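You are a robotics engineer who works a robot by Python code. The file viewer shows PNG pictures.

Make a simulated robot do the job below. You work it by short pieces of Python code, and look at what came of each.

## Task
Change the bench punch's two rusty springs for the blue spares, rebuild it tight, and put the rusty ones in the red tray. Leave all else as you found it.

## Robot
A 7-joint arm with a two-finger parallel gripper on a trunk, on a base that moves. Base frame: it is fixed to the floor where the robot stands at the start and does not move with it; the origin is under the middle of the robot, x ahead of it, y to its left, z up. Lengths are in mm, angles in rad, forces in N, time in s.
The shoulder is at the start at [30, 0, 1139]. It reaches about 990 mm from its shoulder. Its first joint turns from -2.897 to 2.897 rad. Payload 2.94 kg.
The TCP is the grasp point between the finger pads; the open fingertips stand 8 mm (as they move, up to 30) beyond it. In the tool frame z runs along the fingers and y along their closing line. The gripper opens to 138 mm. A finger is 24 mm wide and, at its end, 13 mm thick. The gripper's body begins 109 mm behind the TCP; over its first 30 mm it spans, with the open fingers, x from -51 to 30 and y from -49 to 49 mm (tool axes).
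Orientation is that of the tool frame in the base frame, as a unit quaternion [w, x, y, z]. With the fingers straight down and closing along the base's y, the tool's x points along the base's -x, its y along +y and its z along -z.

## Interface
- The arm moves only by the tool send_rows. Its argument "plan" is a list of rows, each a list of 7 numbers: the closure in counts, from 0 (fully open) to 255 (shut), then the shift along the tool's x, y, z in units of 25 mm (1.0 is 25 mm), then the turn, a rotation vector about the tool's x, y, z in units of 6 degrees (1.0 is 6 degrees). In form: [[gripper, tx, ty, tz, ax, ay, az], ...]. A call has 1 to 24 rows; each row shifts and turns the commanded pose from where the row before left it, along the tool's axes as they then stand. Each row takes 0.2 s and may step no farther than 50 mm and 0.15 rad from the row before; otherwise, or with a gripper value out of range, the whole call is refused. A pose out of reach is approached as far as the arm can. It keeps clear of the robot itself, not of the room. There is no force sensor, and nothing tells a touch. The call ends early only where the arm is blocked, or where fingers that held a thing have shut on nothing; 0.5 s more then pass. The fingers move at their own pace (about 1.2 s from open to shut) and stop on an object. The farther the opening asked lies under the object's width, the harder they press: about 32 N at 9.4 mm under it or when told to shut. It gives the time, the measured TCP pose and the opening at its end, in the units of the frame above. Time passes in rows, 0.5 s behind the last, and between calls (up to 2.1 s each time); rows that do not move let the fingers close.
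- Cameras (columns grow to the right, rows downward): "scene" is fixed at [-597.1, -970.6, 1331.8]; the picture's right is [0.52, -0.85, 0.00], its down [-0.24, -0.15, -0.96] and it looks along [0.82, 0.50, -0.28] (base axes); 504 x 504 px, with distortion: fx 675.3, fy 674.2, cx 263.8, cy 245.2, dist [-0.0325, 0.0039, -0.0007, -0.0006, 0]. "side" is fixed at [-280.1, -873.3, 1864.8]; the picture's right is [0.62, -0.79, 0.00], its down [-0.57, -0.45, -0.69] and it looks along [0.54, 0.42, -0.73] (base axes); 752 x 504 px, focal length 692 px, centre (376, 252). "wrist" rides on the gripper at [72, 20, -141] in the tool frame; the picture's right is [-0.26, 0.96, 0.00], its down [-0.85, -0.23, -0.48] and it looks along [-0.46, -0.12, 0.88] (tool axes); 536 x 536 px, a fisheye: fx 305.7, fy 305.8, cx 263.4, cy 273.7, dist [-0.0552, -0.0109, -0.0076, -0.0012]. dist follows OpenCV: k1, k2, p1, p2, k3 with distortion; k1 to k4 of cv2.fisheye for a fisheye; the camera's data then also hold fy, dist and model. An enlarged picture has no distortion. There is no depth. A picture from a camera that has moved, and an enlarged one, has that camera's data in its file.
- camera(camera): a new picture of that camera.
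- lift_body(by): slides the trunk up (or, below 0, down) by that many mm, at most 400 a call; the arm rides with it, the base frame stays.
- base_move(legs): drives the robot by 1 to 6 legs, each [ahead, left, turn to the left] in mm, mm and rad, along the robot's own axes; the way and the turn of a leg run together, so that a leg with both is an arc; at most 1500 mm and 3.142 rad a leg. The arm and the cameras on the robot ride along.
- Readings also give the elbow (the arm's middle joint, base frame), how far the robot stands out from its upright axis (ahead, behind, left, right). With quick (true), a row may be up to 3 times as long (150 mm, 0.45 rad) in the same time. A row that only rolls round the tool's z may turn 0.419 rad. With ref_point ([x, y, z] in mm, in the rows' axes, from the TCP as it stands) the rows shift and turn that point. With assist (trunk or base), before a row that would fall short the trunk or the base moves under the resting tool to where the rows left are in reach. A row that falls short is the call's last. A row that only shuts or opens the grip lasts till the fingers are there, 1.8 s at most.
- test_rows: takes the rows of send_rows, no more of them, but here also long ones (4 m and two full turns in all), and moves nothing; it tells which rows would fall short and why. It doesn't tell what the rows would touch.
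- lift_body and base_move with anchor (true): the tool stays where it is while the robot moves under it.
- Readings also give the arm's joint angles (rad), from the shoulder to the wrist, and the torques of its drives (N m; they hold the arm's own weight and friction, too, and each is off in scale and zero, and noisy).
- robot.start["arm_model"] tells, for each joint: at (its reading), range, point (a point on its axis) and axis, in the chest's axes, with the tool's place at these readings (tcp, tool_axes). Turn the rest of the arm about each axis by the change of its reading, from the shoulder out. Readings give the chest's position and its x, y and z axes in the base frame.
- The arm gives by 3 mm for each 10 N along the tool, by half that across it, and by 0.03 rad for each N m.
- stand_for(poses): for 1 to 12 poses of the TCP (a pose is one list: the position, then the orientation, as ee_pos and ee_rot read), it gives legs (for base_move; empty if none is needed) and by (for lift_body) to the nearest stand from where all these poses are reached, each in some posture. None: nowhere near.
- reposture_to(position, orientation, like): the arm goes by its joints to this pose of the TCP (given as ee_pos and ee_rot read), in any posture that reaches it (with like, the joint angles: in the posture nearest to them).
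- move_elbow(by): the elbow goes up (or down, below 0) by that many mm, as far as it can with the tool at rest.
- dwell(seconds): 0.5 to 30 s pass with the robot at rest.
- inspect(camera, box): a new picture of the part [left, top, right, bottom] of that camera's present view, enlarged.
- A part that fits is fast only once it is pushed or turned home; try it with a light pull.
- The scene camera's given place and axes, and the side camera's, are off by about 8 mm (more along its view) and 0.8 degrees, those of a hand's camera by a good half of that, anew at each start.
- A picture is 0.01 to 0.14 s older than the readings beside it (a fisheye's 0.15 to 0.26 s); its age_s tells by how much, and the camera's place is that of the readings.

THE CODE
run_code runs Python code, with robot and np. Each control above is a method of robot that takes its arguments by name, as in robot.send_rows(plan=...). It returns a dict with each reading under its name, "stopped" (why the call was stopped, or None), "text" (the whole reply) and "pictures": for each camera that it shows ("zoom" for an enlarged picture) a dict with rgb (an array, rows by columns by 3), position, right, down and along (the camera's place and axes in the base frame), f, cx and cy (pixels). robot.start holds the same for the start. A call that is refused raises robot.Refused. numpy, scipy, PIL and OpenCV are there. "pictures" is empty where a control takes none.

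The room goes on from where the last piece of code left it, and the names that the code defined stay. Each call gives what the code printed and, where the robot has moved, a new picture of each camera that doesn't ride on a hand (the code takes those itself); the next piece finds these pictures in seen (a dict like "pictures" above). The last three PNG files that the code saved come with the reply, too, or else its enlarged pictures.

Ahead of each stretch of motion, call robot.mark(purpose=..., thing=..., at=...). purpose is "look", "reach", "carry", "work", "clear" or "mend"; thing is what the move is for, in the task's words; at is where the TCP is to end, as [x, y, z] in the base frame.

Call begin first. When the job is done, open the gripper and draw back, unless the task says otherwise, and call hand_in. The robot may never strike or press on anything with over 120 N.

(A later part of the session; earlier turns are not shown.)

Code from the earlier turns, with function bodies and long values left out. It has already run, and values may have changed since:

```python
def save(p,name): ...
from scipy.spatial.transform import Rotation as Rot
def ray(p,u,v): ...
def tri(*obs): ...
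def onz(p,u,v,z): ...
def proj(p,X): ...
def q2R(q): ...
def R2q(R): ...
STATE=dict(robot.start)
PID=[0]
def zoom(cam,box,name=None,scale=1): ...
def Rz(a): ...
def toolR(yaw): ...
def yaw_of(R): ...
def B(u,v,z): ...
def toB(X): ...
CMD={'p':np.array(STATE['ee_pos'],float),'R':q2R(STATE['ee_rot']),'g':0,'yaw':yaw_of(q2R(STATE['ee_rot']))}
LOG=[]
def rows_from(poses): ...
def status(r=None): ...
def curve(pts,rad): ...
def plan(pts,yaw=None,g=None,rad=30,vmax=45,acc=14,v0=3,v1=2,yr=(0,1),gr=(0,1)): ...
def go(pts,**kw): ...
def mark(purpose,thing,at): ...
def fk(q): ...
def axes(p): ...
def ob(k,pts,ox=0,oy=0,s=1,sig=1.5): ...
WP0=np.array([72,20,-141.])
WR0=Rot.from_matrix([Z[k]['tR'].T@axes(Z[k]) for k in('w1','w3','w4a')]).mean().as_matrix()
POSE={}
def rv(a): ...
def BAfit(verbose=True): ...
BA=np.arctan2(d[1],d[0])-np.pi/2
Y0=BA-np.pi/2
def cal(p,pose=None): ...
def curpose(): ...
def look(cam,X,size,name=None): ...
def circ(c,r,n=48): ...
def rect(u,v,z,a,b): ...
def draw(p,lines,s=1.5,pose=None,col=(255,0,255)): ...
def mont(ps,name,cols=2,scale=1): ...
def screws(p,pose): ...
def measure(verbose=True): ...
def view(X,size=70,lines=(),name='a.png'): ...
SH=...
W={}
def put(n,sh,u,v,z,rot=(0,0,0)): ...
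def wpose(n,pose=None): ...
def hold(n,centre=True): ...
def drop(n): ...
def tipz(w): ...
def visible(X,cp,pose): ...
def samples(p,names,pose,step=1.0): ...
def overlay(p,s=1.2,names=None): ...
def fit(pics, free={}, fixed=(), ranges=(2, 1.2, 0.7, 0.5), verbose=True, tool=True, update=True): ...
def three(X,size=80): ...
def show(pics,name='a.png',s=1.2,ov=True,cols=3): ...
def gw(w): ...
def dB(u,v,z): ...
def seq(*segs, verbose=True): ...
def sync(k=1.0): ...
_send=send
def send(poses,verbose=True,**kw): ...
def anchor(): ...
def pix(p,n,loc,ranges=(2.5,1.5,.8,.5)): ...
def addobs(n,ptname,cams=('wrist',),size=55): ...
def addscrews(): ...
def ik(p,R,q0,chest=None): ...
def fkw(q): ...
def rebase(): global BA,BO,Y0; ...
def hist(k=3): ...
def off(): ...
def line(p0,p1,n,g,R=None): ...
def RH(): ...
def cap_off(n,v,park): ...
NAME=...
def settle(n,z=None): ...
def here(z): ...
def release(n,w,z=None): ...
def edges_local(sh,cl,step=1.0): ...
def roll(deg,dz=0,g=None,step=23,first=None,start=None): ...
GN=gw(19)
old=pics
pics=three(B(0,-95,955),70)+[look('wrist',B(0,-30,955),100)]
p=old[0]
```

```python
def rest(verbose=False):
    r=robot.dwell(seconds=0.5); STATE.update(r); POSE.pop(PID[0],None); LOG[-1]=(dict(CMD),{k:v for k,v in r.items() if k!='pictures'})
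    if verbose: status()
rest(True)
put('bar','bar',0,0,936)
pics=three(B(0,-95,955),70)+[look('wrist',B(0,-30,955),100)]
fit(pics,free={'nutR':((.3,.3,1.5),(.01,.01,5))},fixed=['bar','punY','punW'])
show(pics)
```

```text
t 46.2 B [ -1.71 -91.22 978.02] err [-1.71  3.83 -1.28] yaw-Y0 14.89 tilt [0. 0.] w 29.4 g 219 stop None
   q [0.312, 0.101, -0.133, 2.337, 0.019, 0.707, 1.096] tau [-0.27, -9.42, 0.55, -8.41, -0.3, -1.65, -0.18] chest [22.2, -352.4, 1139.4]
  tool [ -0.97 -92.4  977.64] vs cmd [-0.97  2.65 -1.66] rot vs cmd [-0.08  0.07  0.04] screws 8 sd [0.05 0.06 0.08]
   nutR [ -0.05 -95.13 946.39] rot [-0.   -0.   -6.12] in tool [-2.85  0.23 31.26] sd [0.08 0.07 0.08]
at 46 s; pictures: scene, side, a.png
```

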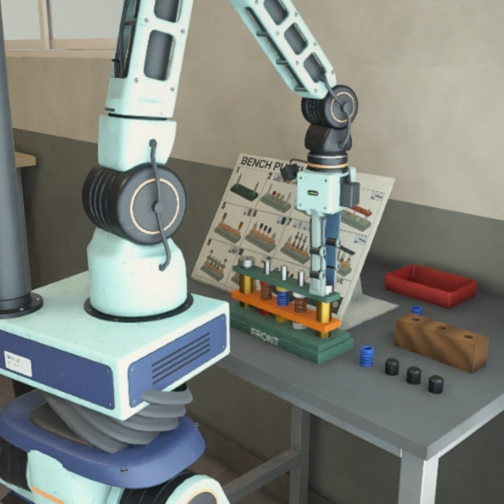

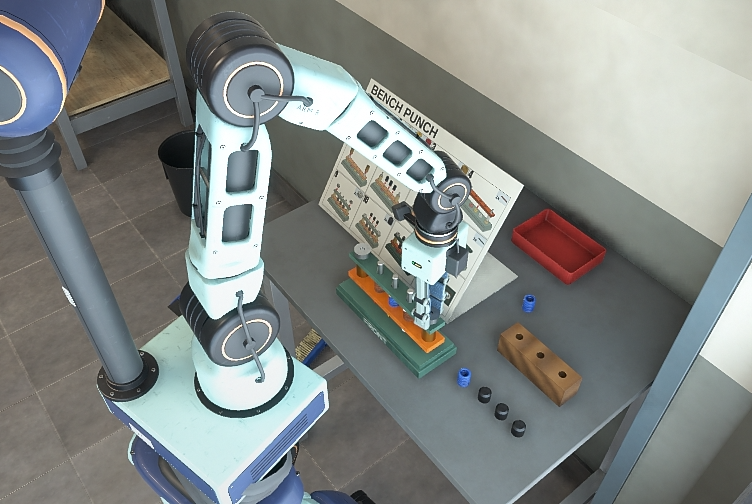

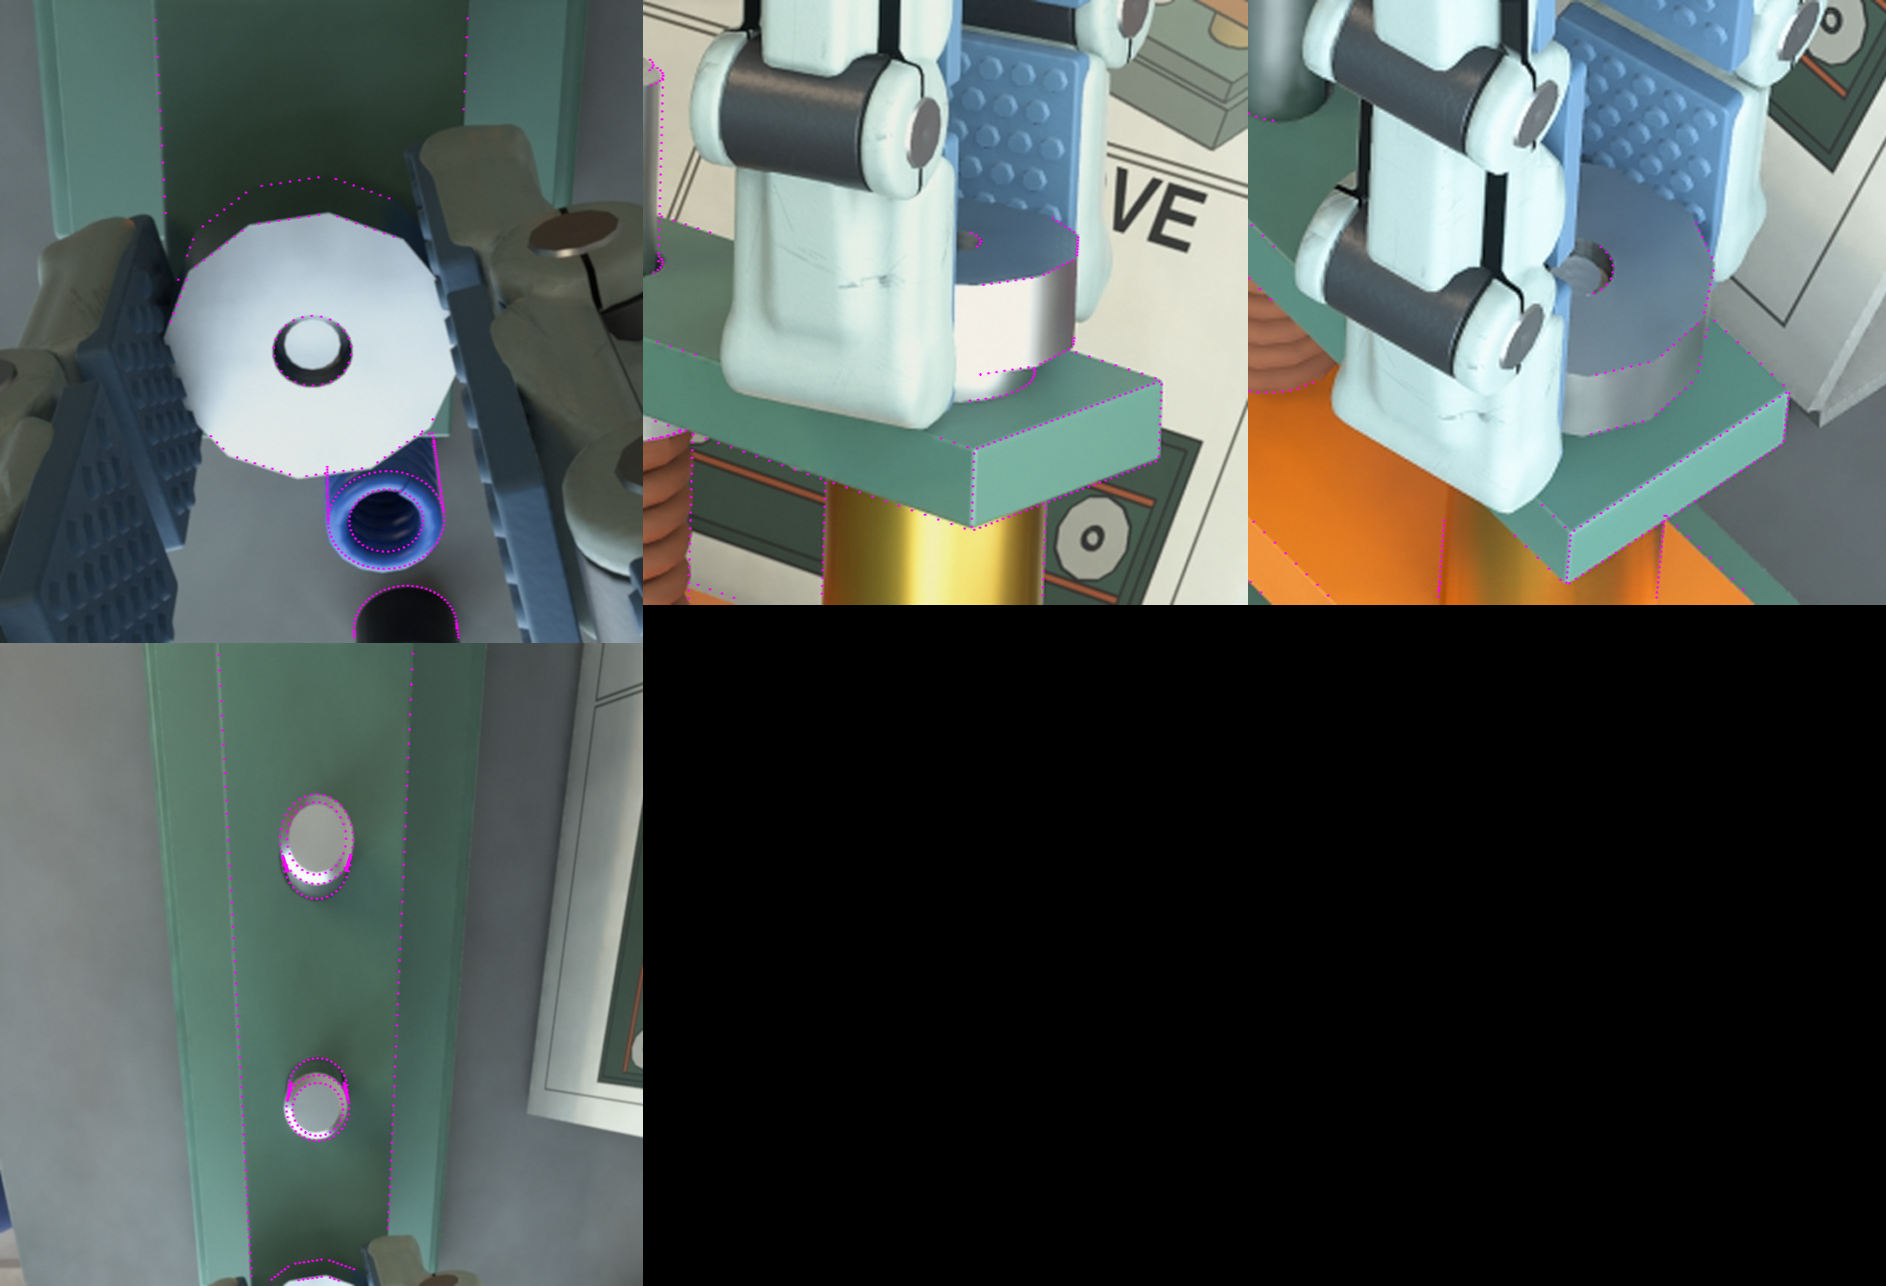

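```python
addscrews()
mark('mend',NAME['nutR'],B(0,-95,979))
seq(('grip',gw(40))); rest(True)
pics=three(B(0,-95,955),70)+[look('wrist',B(0,-30,955),100)]
fit(pics,free={'nutR':((.3,.3,1.5),(.01,.01,5))},fixed=['bar','punY','punW'])
show(pics[:3])
```

```text
t 46.9 B [  3.29 -94.83 978.32] err [ 3.29  0.22 -0.98] yaw-Y0 15.05 tilt [0. 0.] w 40.8 g 180 stop None
   q [0.314, 0.108, -0.134, 2.325, 0.021, 0.71, 1.091] tau [-1.25, -9.5, 1.2, -5.65, -0.04, 0.0, -0.05] chest [22.7, -352.9, 1139.3]
t 47.4 B [  3.25 -94.64 978.22] err [ 3.25  0.41 -1.08] yaw-Y0 14.89 tilt [0. 0.] w 40.8 g 180 stop None
   q [0.312, 0.108, -0.134, 2.327, 0.021, 0.71, 1.093] tau [-0.8, -9.7, 1.44, -5.4, 0.06, -0.01, -0.06] chest [23.0, -351.8, 1138.4]
  tool [  3.34 -93.88 977.6 ] vs cmd [ 3.34  1.17 -1.7 ] rot vs cmd [-0.12  0.09  0.06] screws 8 sd [0.05 0.06 0.08]
   nutR [ -0.08 -95.14 946.42] rot [-0.  -0.  -5.8] in tool [-0.28 -3.57 31.18] sd [0.07 0.07 0.08]
at 47 s; pictures: scene, side, a.png
```

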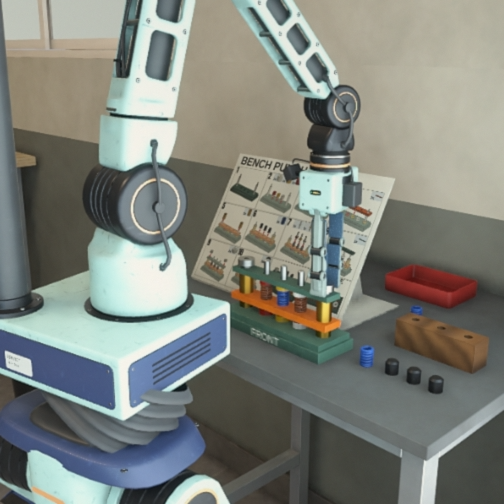

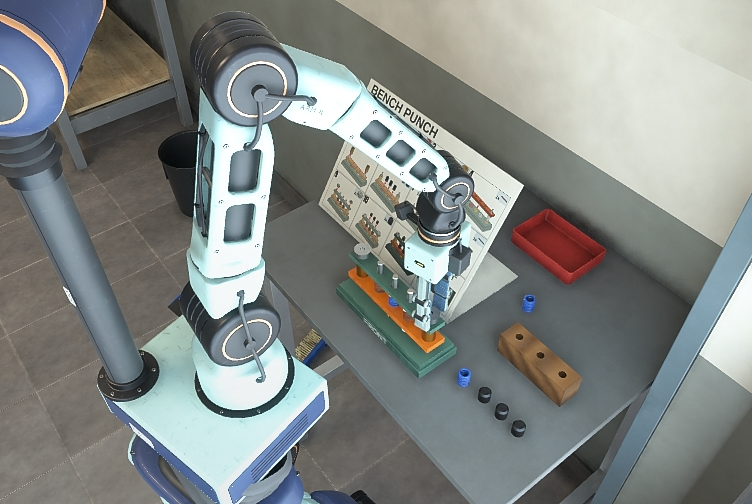

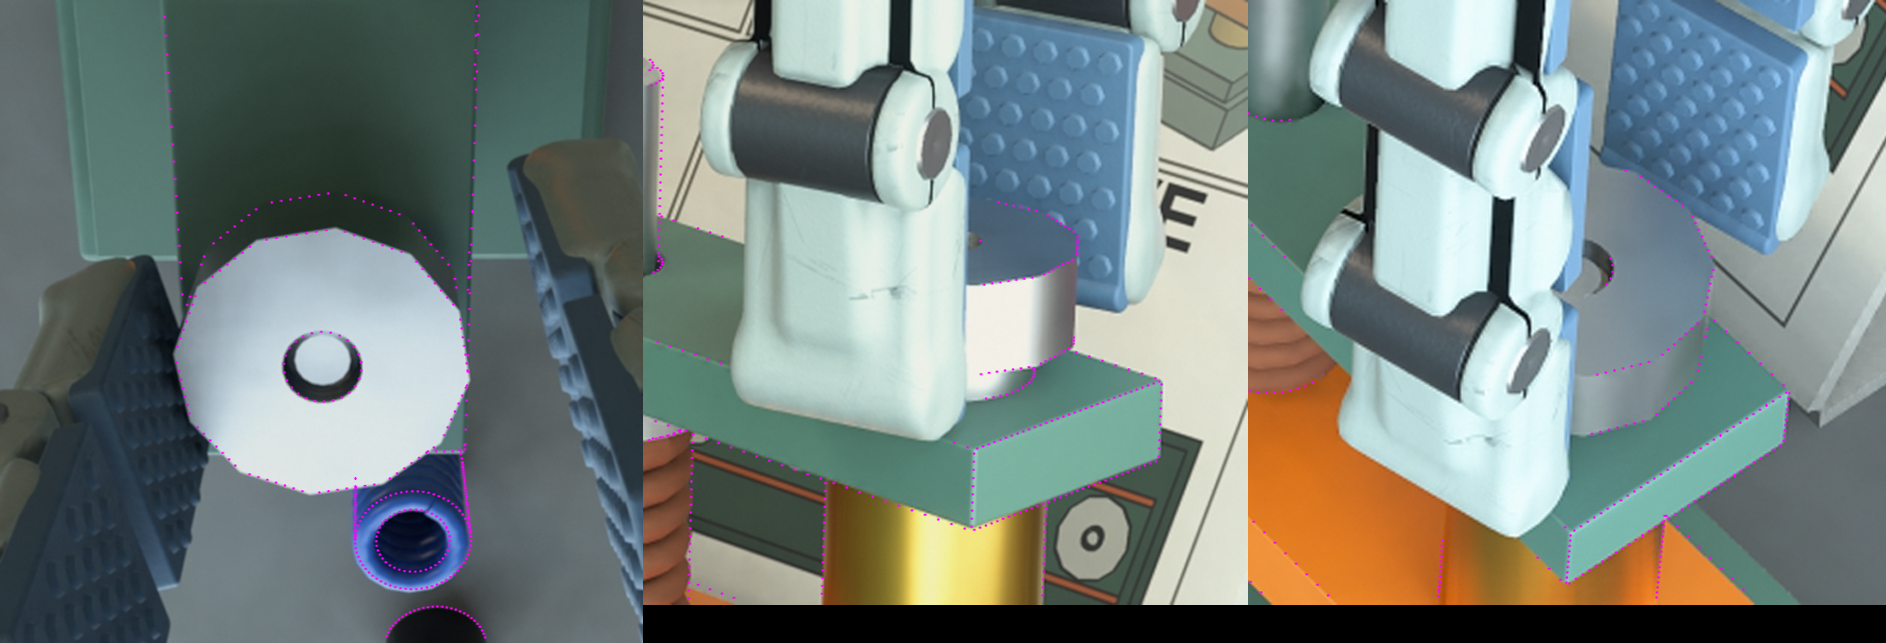

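```python
addscrews(); addobs('capW','capWpark'); addobs('sp2','sp2')
ET=np.array([-1.17,1.55,0])
def rows_from(poses):
    p,R=CMD['p'].copy(),CMD['R'].copy();rows=[]
    for (pp,RR,g) in poses:
        t=R.T@(pp-p)/25; a=np.degrees(Rot.from_matrix(R.T@RR).as_rotvec())/6
        rows.append([float(g)]+[round(float(x),6) for x in t]+[round(float(x),6) for x in a]); p,R=pp,RR
    return rows
def send(poses,verbose=True,**kw): return _send(poses,verbose,ref_point=[float(x) for x in ET],**kw)
sync()
mark('work',NAME['nutR'],B(0,-95,980))
y=Y0+np.radians(9.2);a=B(0,-95.05,978.6)
seq(('poses',[((CMD['p']+a)/2,toolR((CMD['yaw']+y)/2),CMD['g']),(a,toolR(y),CMD['g'])],y))
P=measure()
def nutfit(n,verbose=True,sh=False,rg=(2,1.2,.7,.5)):
    c=wpose(n)[0]+[0,0,9];v=toB(c)[1]
    pics=three(c,70)+[look('wrist',B(0,np.sign(v)*40,955),90)]
    fit(pics,free={n:((.3,.3,1.5),(.01,.01,5))},fixed=['bar','punY','punW','punR'],verbose=verbose,ranges=rg)
    if sh: show(pics[:3])
    return pics
def turnW(n,deg,pitch):
    W[n]['R']=W[n]['R']@Rz(np.radians((deg+15)%30-15)); W[n]['p']=W[n]['p']+[0,0,pitch*deg/360]
if np.linalg.norm((P[0]-a)[:2])<1.5:
    try: seq(('grip',GN),roll(240,1.0,GN))
    except robot.Refused as e:
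        print(e); seq(('grip',GN),roll(240,0,GN))
    rest(); turnW('nutR',240,1.25); nutfit('nutR',sh=True)
```

```text
obs capW wrist [-0.18 -0.33] 275
  obs sp2 wrist [ 0.13 -0.03] 287
t 48.0 B [ -0.97 -93.41 978.02] err [-0.97  1.64 -0.58] yaw-Y0 9.30 tilt [-0.1   0.06] w 40.8 g 180 stop None
   q [0.305, 0.099, -0.143, 2.337, 0.021, 0.707, 1.189] tau [-1.39, -9.59, 1.15, -5.69, 0.13, -0.05, -0.09] chest [23.0, -351.8, 1138.4]
  seen 8 rms 0.73 B [ -0.61 -94.07 977.54] vs cmd [-0.61  0.98 -1.06] vs read [ 0.36 -0.67 -0.48] rot vs cmd (deg, bench) [-0.04  0.08  0.32]
t 51.4 B [  1.64 -95.24 979.22] err [ 1.64 -0.19 -0.38] yaw-Y0 -110.79 tilt [-0.13 -0.22] w 29.8 g 219 stop None
   q [0.595, 0.103, 0.155, 2.332, -0.028, 0.71, -2.951] tau [-0.95, -10.54, 2.42, -8.15, 0.38, -0.73, -0.12] chest [22.8, -351.9, 1138.3]
  tool [  0.8  -95.3  978.32] vs cmd [ 0.8  -0.25 -1.28] rot vs cmd [-0.06  0.05  0.22] screws 8 sd [0.04 0.06 0.06]
   nutR [ -0.05 -95.1  947.15] rot [ -0.    -0.   -11.62] in tool [-0.85  0.07 31.17] sd [0.06 0.08 0.07]
at 52 s; pictures: scene, side, a.png
```

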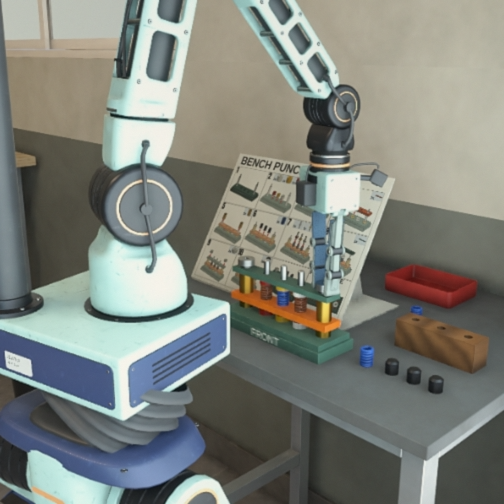

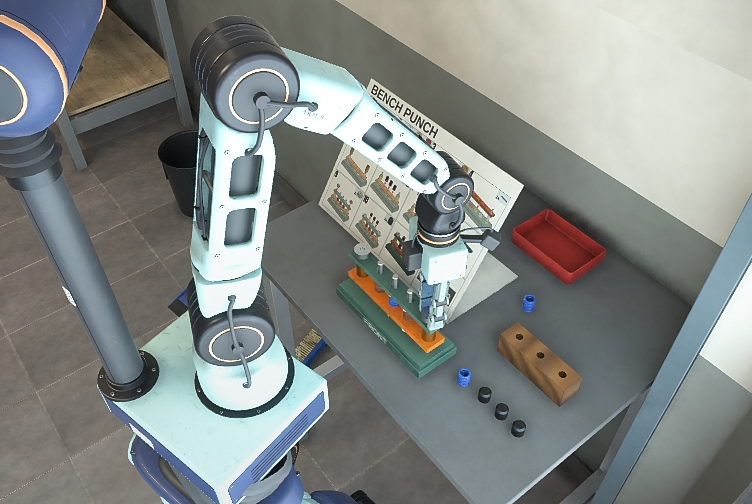

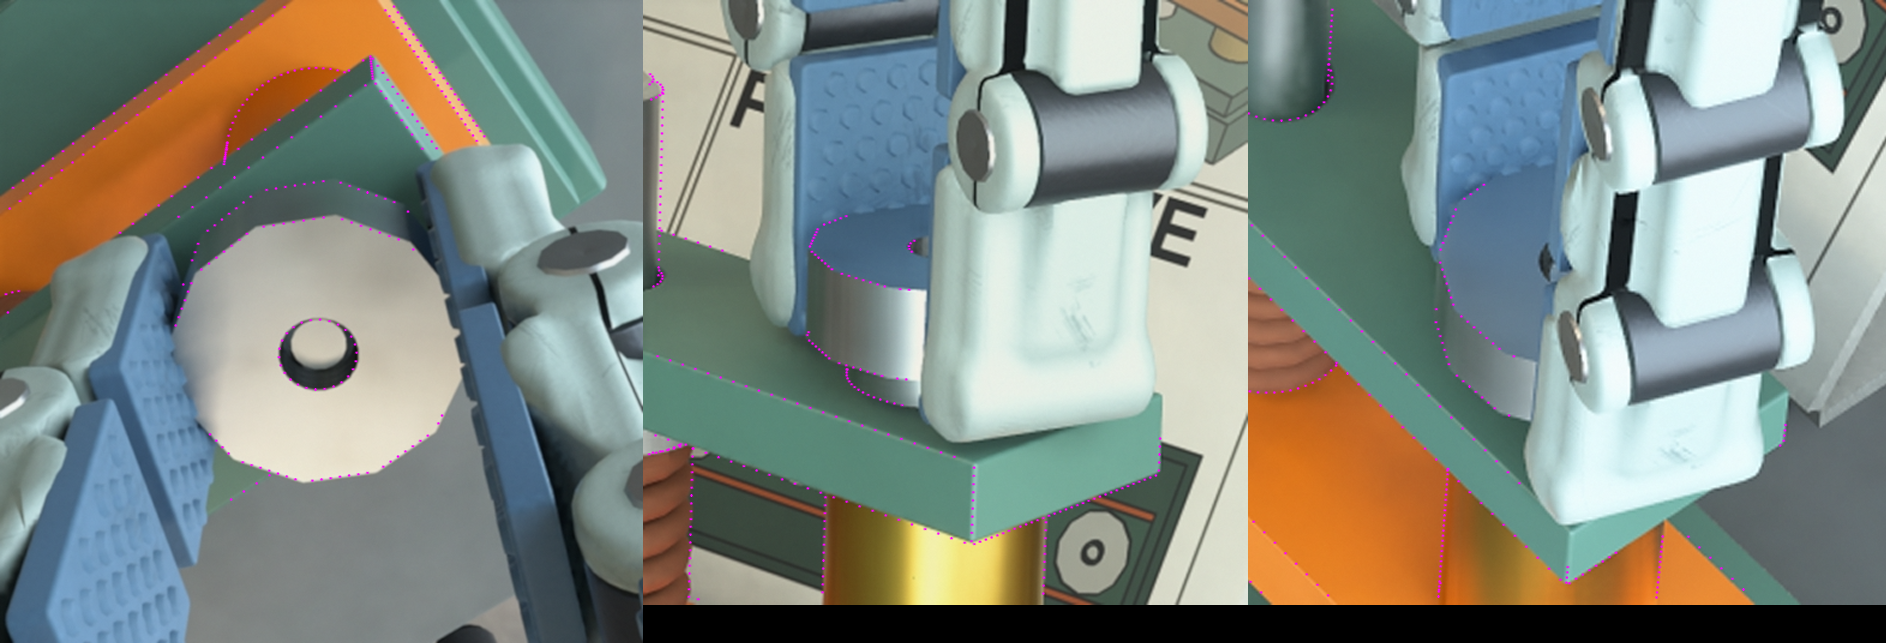

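```python
PITCH=1.25
def nutang(n): return np.degrees(Rot.from_matrix(Rz(BA).T@W[n]['R']).as_rotvec()[2])
def ydeg(): return np.degrees(CMD['yaw']-Y0)
def limits():
    q7=STATE['joint angles'][6]; return ydeg()-np.degrees(2.94-q7),ydeg()+np.degrees(2.94+q7)
TURN={'nutR':318,'nutL':0}
def unscrew(n,back=True,bias=1.5):
    c=toB(W[n]['p']);v=95*np.sign(c[1])
    if back:
        lo,hi=limits();lo-=1.5;f=nutang(n)+15;y=lo+(f-lo)%30
        if y-lo>14: y=lo+1
        zt=c[2]+32.8
        seq(('grip',gw(41)),roll(y-ydeg(),zt-toB(CMD['p'])[2],gw(41),step=23.5,first=[12]),verbose=False)
        rest();nutfit(n,False);e=toB(curpose()[0])-[0,v,c[2]+32];print('open: yaw %.1f off'%ydeg(),e,'nut z %.2f'%toB(W[n]['p'])[2],'q',STATE['joint angles'])
        if np.hypot(*e[:2])>1.3:
            CMD['p']=CMD['p']+dB(e[0],e[1],0)*.8; pre=[('poses',[(B(0,v,toB(CMD['p'])[2]),CMD['R'],GN)])]
        else: pre=[]
    else: pre=[]
    z0=toB(W[n]['p'])[2];lo,hi=limits();d=hi-ydeg()+1.5
    st=(B(0,v,toB(CMD['p'])[2]) if pre else CMD['p'],CMD['yaw'])
    seq(*pre,('grip',GN),roll(d,PITCH*d/360+bias,GN,step=23.5,start=st,first=[10] if back else [3,5,8,14]),verbose=False)
    rest();turnW(n,d-3,PITCH);pics=nutfit(n,False);TURN[n]+=d
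    z1=toB(W[n]['p'])[2];tp,tR=curpose()
    print('turned %.0f total %.0f nut z %.2f rise %.2f ang %.1f'%(d,TURN[n],z1,z1-z0,(nutang(n)+15-ydeg()+15)%30-15),'in tool',tR.T@(W[n]['p']-tp),'tool-cmd',(tp-CMD['p'])@Rz(BA),'w',STATE['gripper_width'],'tau',STATE['joint torques'],'q7',STATE['joint angles'][6],'t',STATE['clock'])
    return z1-z0-PITCH*d/360,pics
for i in range(2):
    ex,pics=unscrew('nutR')
    if abs(ex)>.6: break
show(pics[:3])
```

```text
open: yaw -86.6 off [ 1.73  0.61 -0.08] nut z 947.15 q [0.239, 0.098, -0.215, 2.334, 0.03, 0.709, 2.852]
turned 333 total 651 nut z 948.32 rise 1.17 ang -0.8 in tool [-1.14  0.06 31.7 ] tool-cmd [ 1.22 -0.5  -2.59] w 32.0 tau [-0.44, -11.51, 1.37, -8.24, -0.26, -0.55, -0.07] q7 -2.916 t 60.8
open: yaw -84.0 off [ 0.77 -0.02  0.79] nut z 948.33 q [0.157, 0.098, -0.3, 2.328, 0.04, 0.721, 2.793]
turned 330 total 981 nut z 949.45 rise 1.12 ang 1.1 in tool [-1.01  0.06 32.62] tool-cmd [ 0.92 -0.41 -1.7 ] w 30.4 tau [-1.05, -12.37, 1.7, -9.38, 0.03, -0.91, -0.05] q7 -2.913 t 70.0
at 70 s; pictures: scene, side, a.png
```

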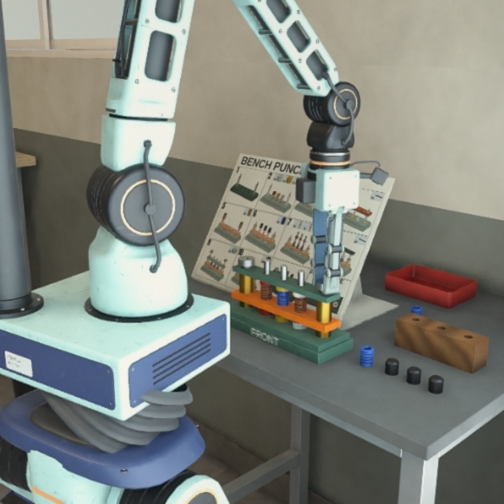

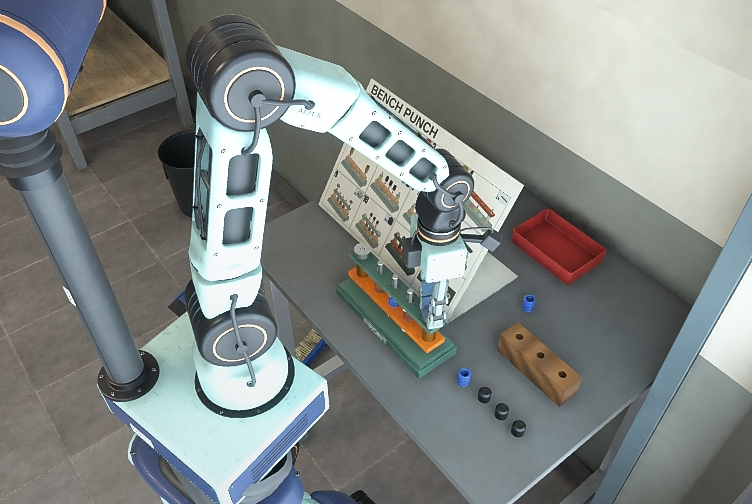

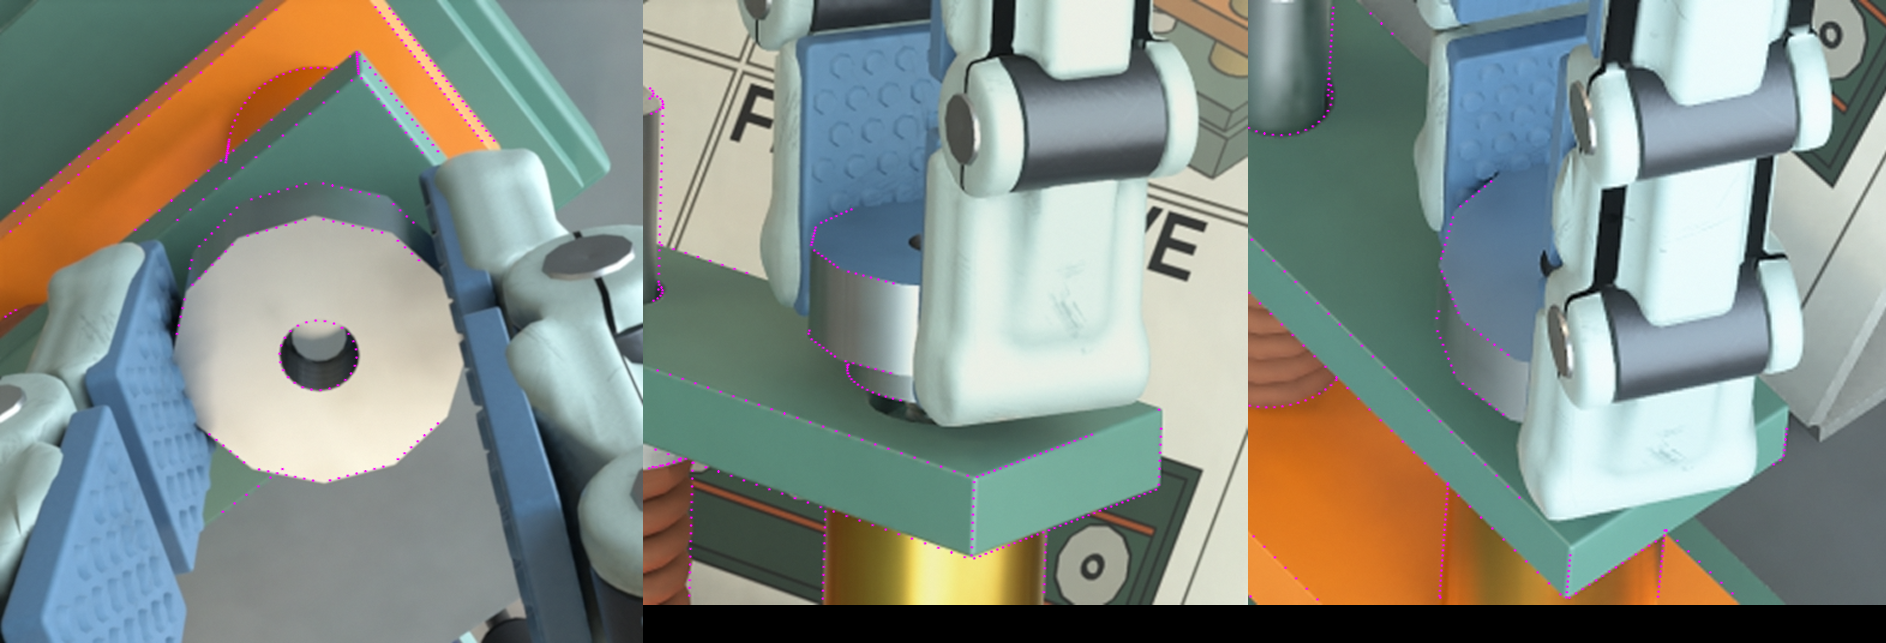

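```python
for i in range(4):
    ex,pics=unscrew('nutR')
    if abs(ex)>.5: break
show(pics[:3])
```

```text
open: yaw -82.9 off [0.44 0.48 0.71] nut z 949.47 q [0.246, 0.091, -0.206, 2.33, 0.024, 0.723, 2.793]
turned 330 total 1311 nut z 952.77 rise 3.31 ang -6.4 in tool [-0.17  0.1  31.96] tool-cmd [ 0.81 -0.08 -0.17] w 29.7 tau [-0.76, -9.55, 1.35, -6.26, 0.02, 0.05, -0.02] q7 -2.922 t 79.4
at 79 s; pictures: scene, side, a.png
```

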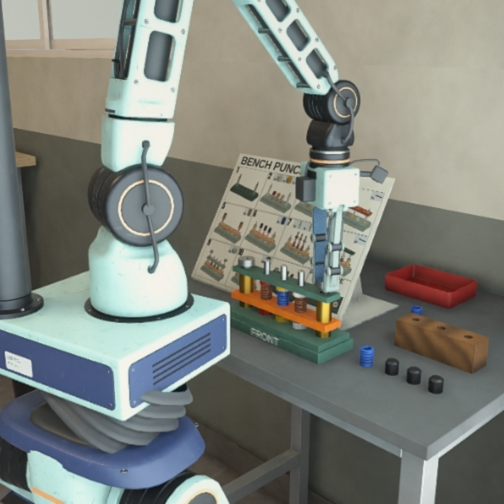

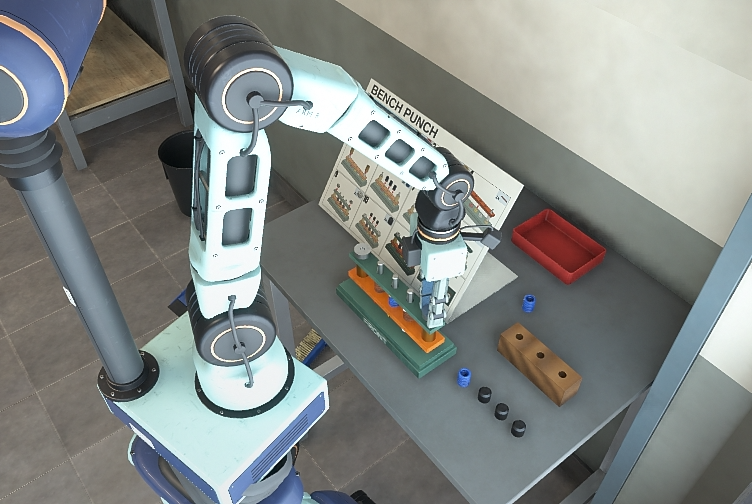

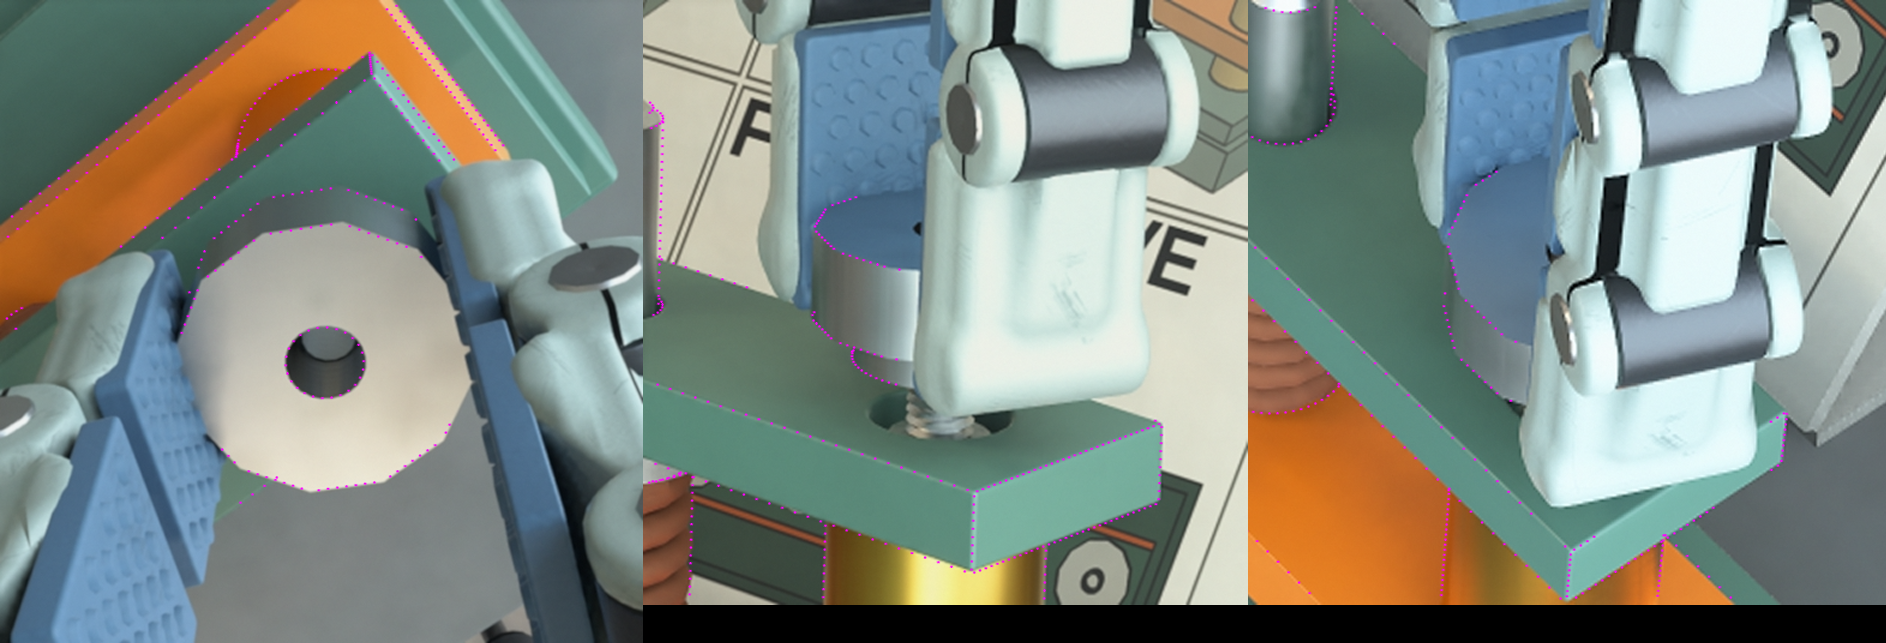

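```python
import inspect as _i
def plan(pts,yaw=None,g=None,rad=30,vmax=45,acc=11,v0=3,v1=2,yr=(0,1),gr=(0,1),wmax=.36):
    out,s=curve([CMD['p']]+list(pts),rad); L=s[-1]
    y0=CMD['yaw']; y1=y0 if yaw is None else yaw; g0=CMD['g']; g1=g0 if g is None else g
    ss=np.linspace(0,L,600); P=np.stack([np.interp(ss,s,out[:,k]) for k in range(3)],1); ds=L/599
    v=np.full(600,float(vmax))
    if abs(y1-y0)>1e-6:
        m=(ss>=yr[0]*L-1e-6)&(ss<=yr[1]*L+1e-6); v[m]=np.minimum(v[m],wmax*(yr[1]-yr[0])*L/abs(y1-y0))
    w=max(1,int(6/ds)) 
    if 2*w<598:
        T=np.diff(P,axis=0);T/=np.linalg.norm(T,axis=1)[:,None]+1e-12
        k=np.linalg.norm(T[2*w:]-T[:-2*w],axis=1)/(2*w*ds); v[w:w+len(k)]=np.minimum(v[w:w+len(k)],np.sqrt(1.5*acc/(k+1e-6)))
    v[0]=min(v[0],v0);v[-1]=min(v[-1],v1)
    for i in range(1,600): v[i]=min(v[i],np.sqrt(v[i-1]**2+2*acc*ds))
    for i in range(598,-1,-1): v[i]=min(v[i],np.sqrt(v[i+1]**2+2*acc*0.7*ds))
    t=np.r_[0,np.cumsum(ds/((v[1:]+v[:-1])/2))]; n=int(np.ceil(t[-1])); poses=[]
    for tt in np.linspace(0,t[-1],n+1)[1:]:
        si=np.interp(tt,t,ss); f=si/L
        fy=np.clip((f-yr[0])/(yr[1]-yr[0]),0,1)
        poses.append((np.array([np.interp(si,s,out[:,k]) for k in range(3)]),toolR(y0+(y1-y0)*fy),g1 if f>gr[0] else g0))
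    return poses,y1
def Yd(d): return Y0+np.radians(d)
def up(dzs,g=None,p=None):
    p=CMD['p'] if p is None else p
    return ('poses',[(p+np.array([0,0,z]),CMD['R'],CMD['g'] if g is None else g) for z in np.cumsum(dzs)])
addscrews(); addobs('nutL','nutL'); addobs('sp1','sp1'); addobs('capW','capWpark')
hold('nutR')
mark('carry',NAME['nutR'],B(-45,-215,872))
seq(up([2,3,4,5]))
print(toB(measure()[0]))
if toB(curpose()[0])[2]>996.5:
    go([here(1030),B(-35,-190,1010),B(-45,-215,940),B(-45,-215,872)],rad=[15,50,35],yaw=Yd(90),yr=(.08,.85))
    rest(); pics=three(B(-45,-215,850),80)+[look('wrist',B(15,-230,855),130)]
    fit(pics,free={'nutR':(.7,(.5,.5,3))},fixed=['sp1','capW','capY'])
    show(pics+[look('scene',B(0,-95,950),50),look('side',B(0,-95,950),50)])
```

```text
obs nutL wrist [ 0.44 -0.46] 245
  obs sp1 wrist [-0.32 -0.08] 282
  obs capW wrist [0.22 0.24] 273
t 80.4 B [   0.31  -94.84 1000.42] err [0.31 0.16 1.52] yaw-Y0 -113.22 tilt [-0.02 -0.23] w 29.7 g 219 stop None
   q [0.559, 0.051, 0.115, 2.309, -0.012, 0.782, -2.927] tau [-1.02, -8.35, 1.42, -6.65, 0.05, 0.04, -0.11] chest [22.8, -353.3, 1138.0]
  seen 8 rms 0.34 B [  0.23 -95.45 999.77] vs cmd [ 0.23 -0.45  0.87] vs read [-0.08 -0.6  -0.65] rot vs cmd (deg, bench) [-0.22  0.02 -0.18]
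[  0.23 -95.45 999.77]
Traceback (most recent call last):
  File "code38", line 33, in <module>
    go([here(1030),B(-35,-190,1010),B(-45,-215,940),B(-45,-215,872)],rad=[15,50,35],yaw=Yd(90),yr=(.08,.85))
    ~~^^^^^^^^^^^^^^^^^^^^^^^^^^^^^^^^^^^^^^^^^^^^^^^^^^^^^^^^^^^^^^^^^^^^^^^^^^^^^^^^^^^^^^^^^^^^^^^^^^^^^^
  File "code7", line 64, in go
    r=send(poses[i:i+24])
  File "code35", line 10, in send
    def send(poses,verbose=True,**kw): return _send(poses,verbose,ref_point=[float(x) for x in ET],**kw)
                                              ~~~~~^^^^^^^^^^^^^^^^^^^^^^^^^^^^^^^^^^^^^^^^^^^^^^^^^^^^^
  File "code7", line 24, in send
    r=robot.send_rows(plan=rows,**kw)
Refused: row 3 steps farther than a row can; nothing moved
at 80 s; pictures: scene, side, 374_zoom.png, 377_zoom.png, 378_zoom.png
```

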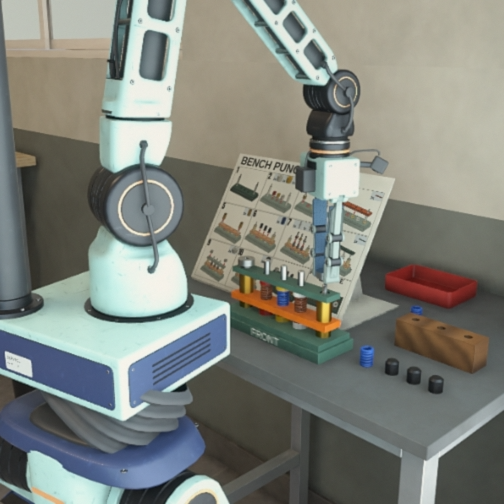

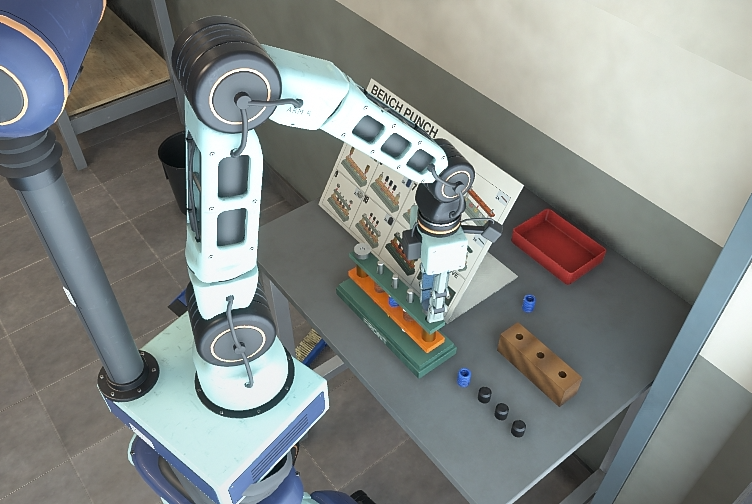

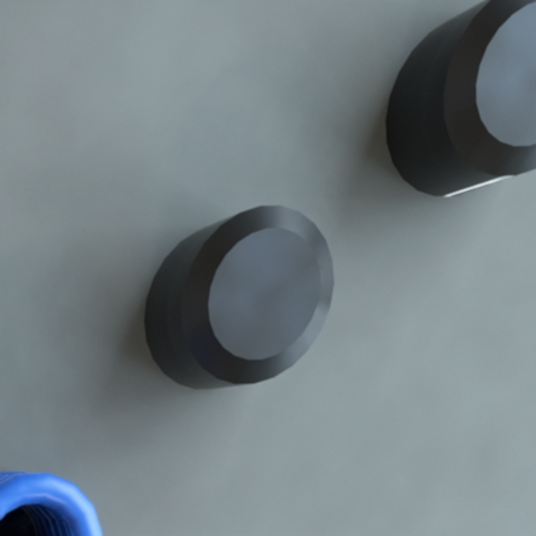

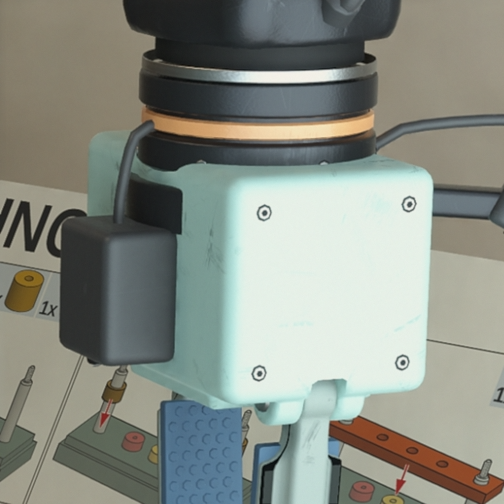

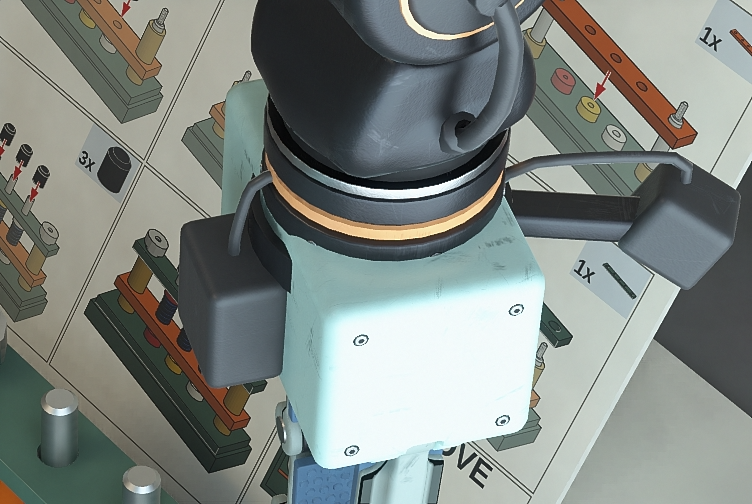

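```python
plan.__defaults__=plan.__defaults__[:-1]+(.143,)
go([here(1025),B(-35,-190,1005),B(-45,-215,940),B(-45,-215,872)],rad=[15,50,35],yaw=Yd(110),yr=(0,.95))
rest(); pics=three(B(-45,-215,850),80)+[look('wrist',B(15,-230,855),130)]
fit(pics,free={'nutR':(.7,(.5,.5,3))},fixed=['sp1','capW','capY'])
show(pics+[look('scene',B(0,-95,950),50),look('side',B(0,-95,950),50)])
```

```text
t 84.5 B [ -46.04 -219.65  874.02] err [-1.04 -4.65  2.02] yaw-Y0 109.83 tilt [-0.03  0.11] w 29.7 g 219 stop None
   q [0.717, 0.4, -0.152, 2.372, 0.157, 0.379, -1.105] tau [-0.38, -12.88, 1.26, -3.87, 0.13, -0.06, -0.11] chest [23.3, -352.3, 1139.6]
  tool [ -46.21 -219.53  873.14] vs cmd [-1.21 -4.53  1.14] rot vs cmd [-0.09  0.01 -0.16] screws 2 sd [0.14 0.07 0.15]
   nutR [ -46.01 -219.36  841.28] rot [   0.36   -0.18 -151.72] in tool [-0.27  0.14 31.86] sd [0.11 0.11 0.16]
at 85 s; pictures: scene, side, a.png
```

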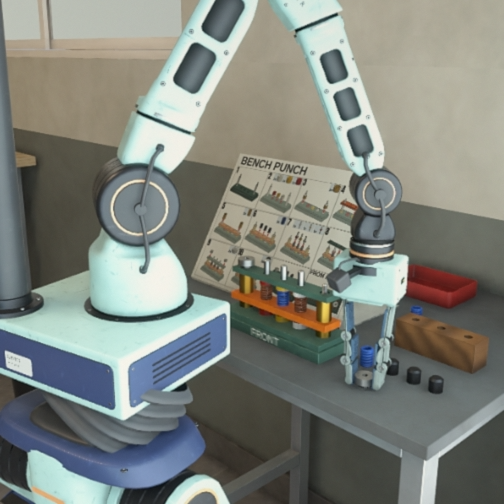

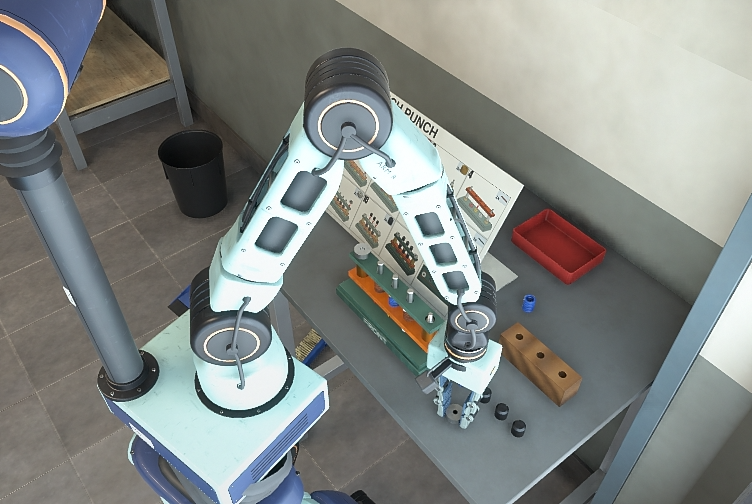

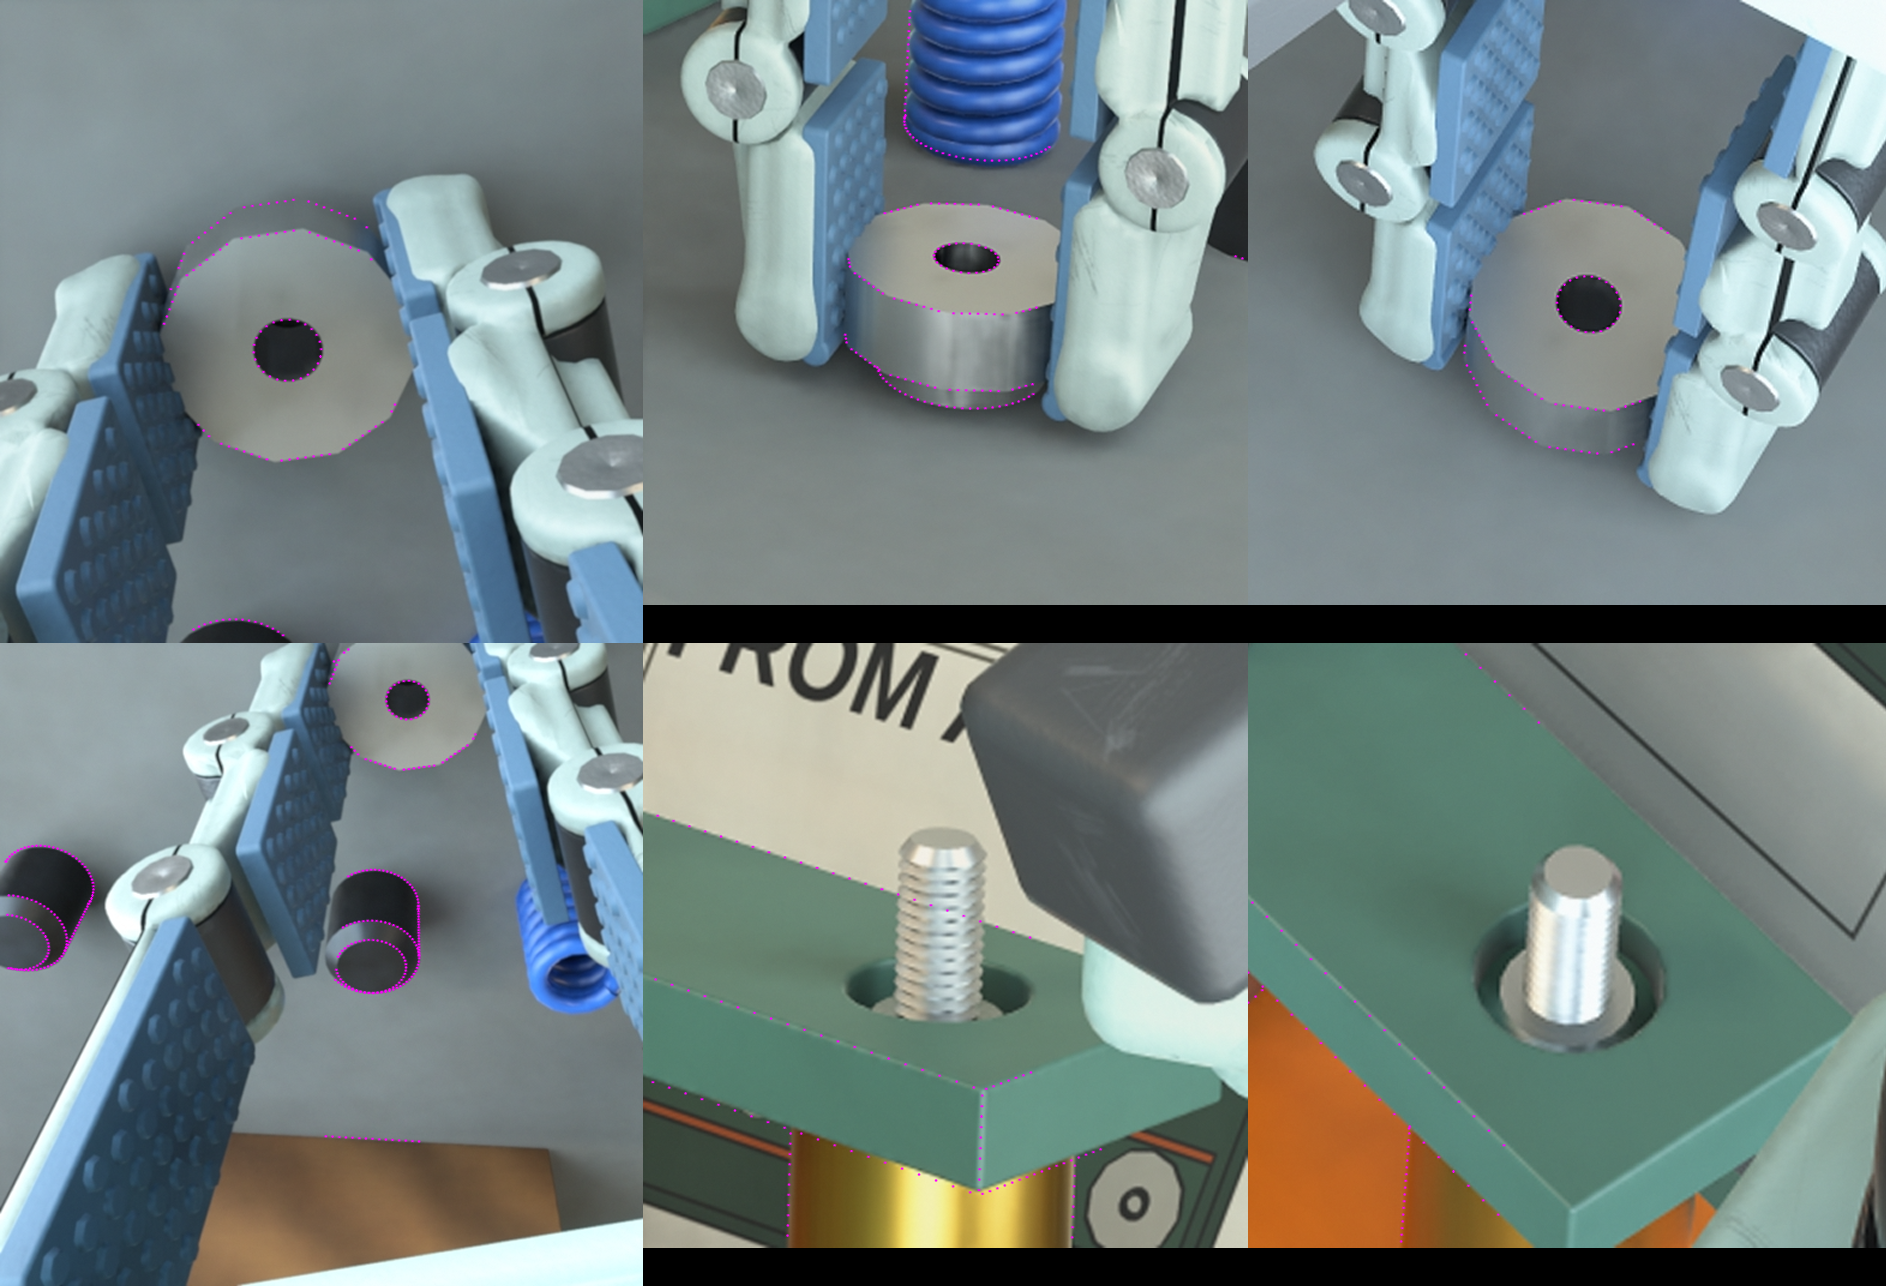

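```python
addobs('capW','capWpark')
ET=np.zeros(3)
def send(poses,verbose=True,**kw): return _send(poses,verbose,**kw)
CMD['p']=CMD['p']+dB(-1.75+1.23-.7,-.84-2.59-.1,.41)
print('true-cmd',-off()@Rz(BA))
settle('nutR'); mark('clear',NAME['nutR'],CMD['p'])
seq(up([-1.3]),('grip',gw(44)),verbose=False)
SH['stud']=dict(prof=[(6,-10),(6,-2),(4,-2),(4,13.3),(2.8,14.5)]); put('studR','stud',0,-95.05,946)
mark('reach',NAME['nutL'],B(0,95,978.5))
go([here(955),B(-30,-130,1035),B(0,95,1038),B(0,95,978.5)],rad=[40,55,25],yaw=Yd(-45),yr=(.07,.93))
rest(); nutfit('nutL',sh=True)
```

```text
obs capW wrist [-0.25 -0.14] 206
true-cmd [ 0.01 -1.    0.73]
t 91.0 B [ -0.22  95.7  984.32] err [-0.22  0.7   0.35] yaw-Y0 -44.92 tilt [0.04 0.16] w 44.8 g 173 stop None
   q [0.079, 0.129, 0.223, 2.276, -0.04, 0.74, 2.775] tau [-0.83, -9.82, 1.92, -6.0, 0.11, -0.09, -0.18] chest [23.0, -352.2, 1139.6]
t 91.4 B [ -0.22  95.29 980.12] err [-0.22  0.29  1.62] yaw-Y0 -44.92 tilt [-0.01  0.26] w 44.8 g 173 stop None
   q [0.077, 0.14, 0.222, 2.283, -0.044, 0.723, 2.779] tau [-1.05, -10.38, 1.83, -5.88, -0.06, -0.06, -0.06] chest [23.4, -352.2, 1139.6]
  tool [ -0.48  95.76 978.91] vs cmd [-0.48  0.76  0.41] rot vs cmd [ 0.15 -0.14 -0.02] screws 0 sd [0.12 0.07 0.31]
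   nutL [ -0.08  94.82 946.03] rot [ 0.   -0.    0.07] in tool [-0.5   0.94 32.88] sd [0.06 0.06 0.05]
at 92 s; pictures: scene, side, a.png
```

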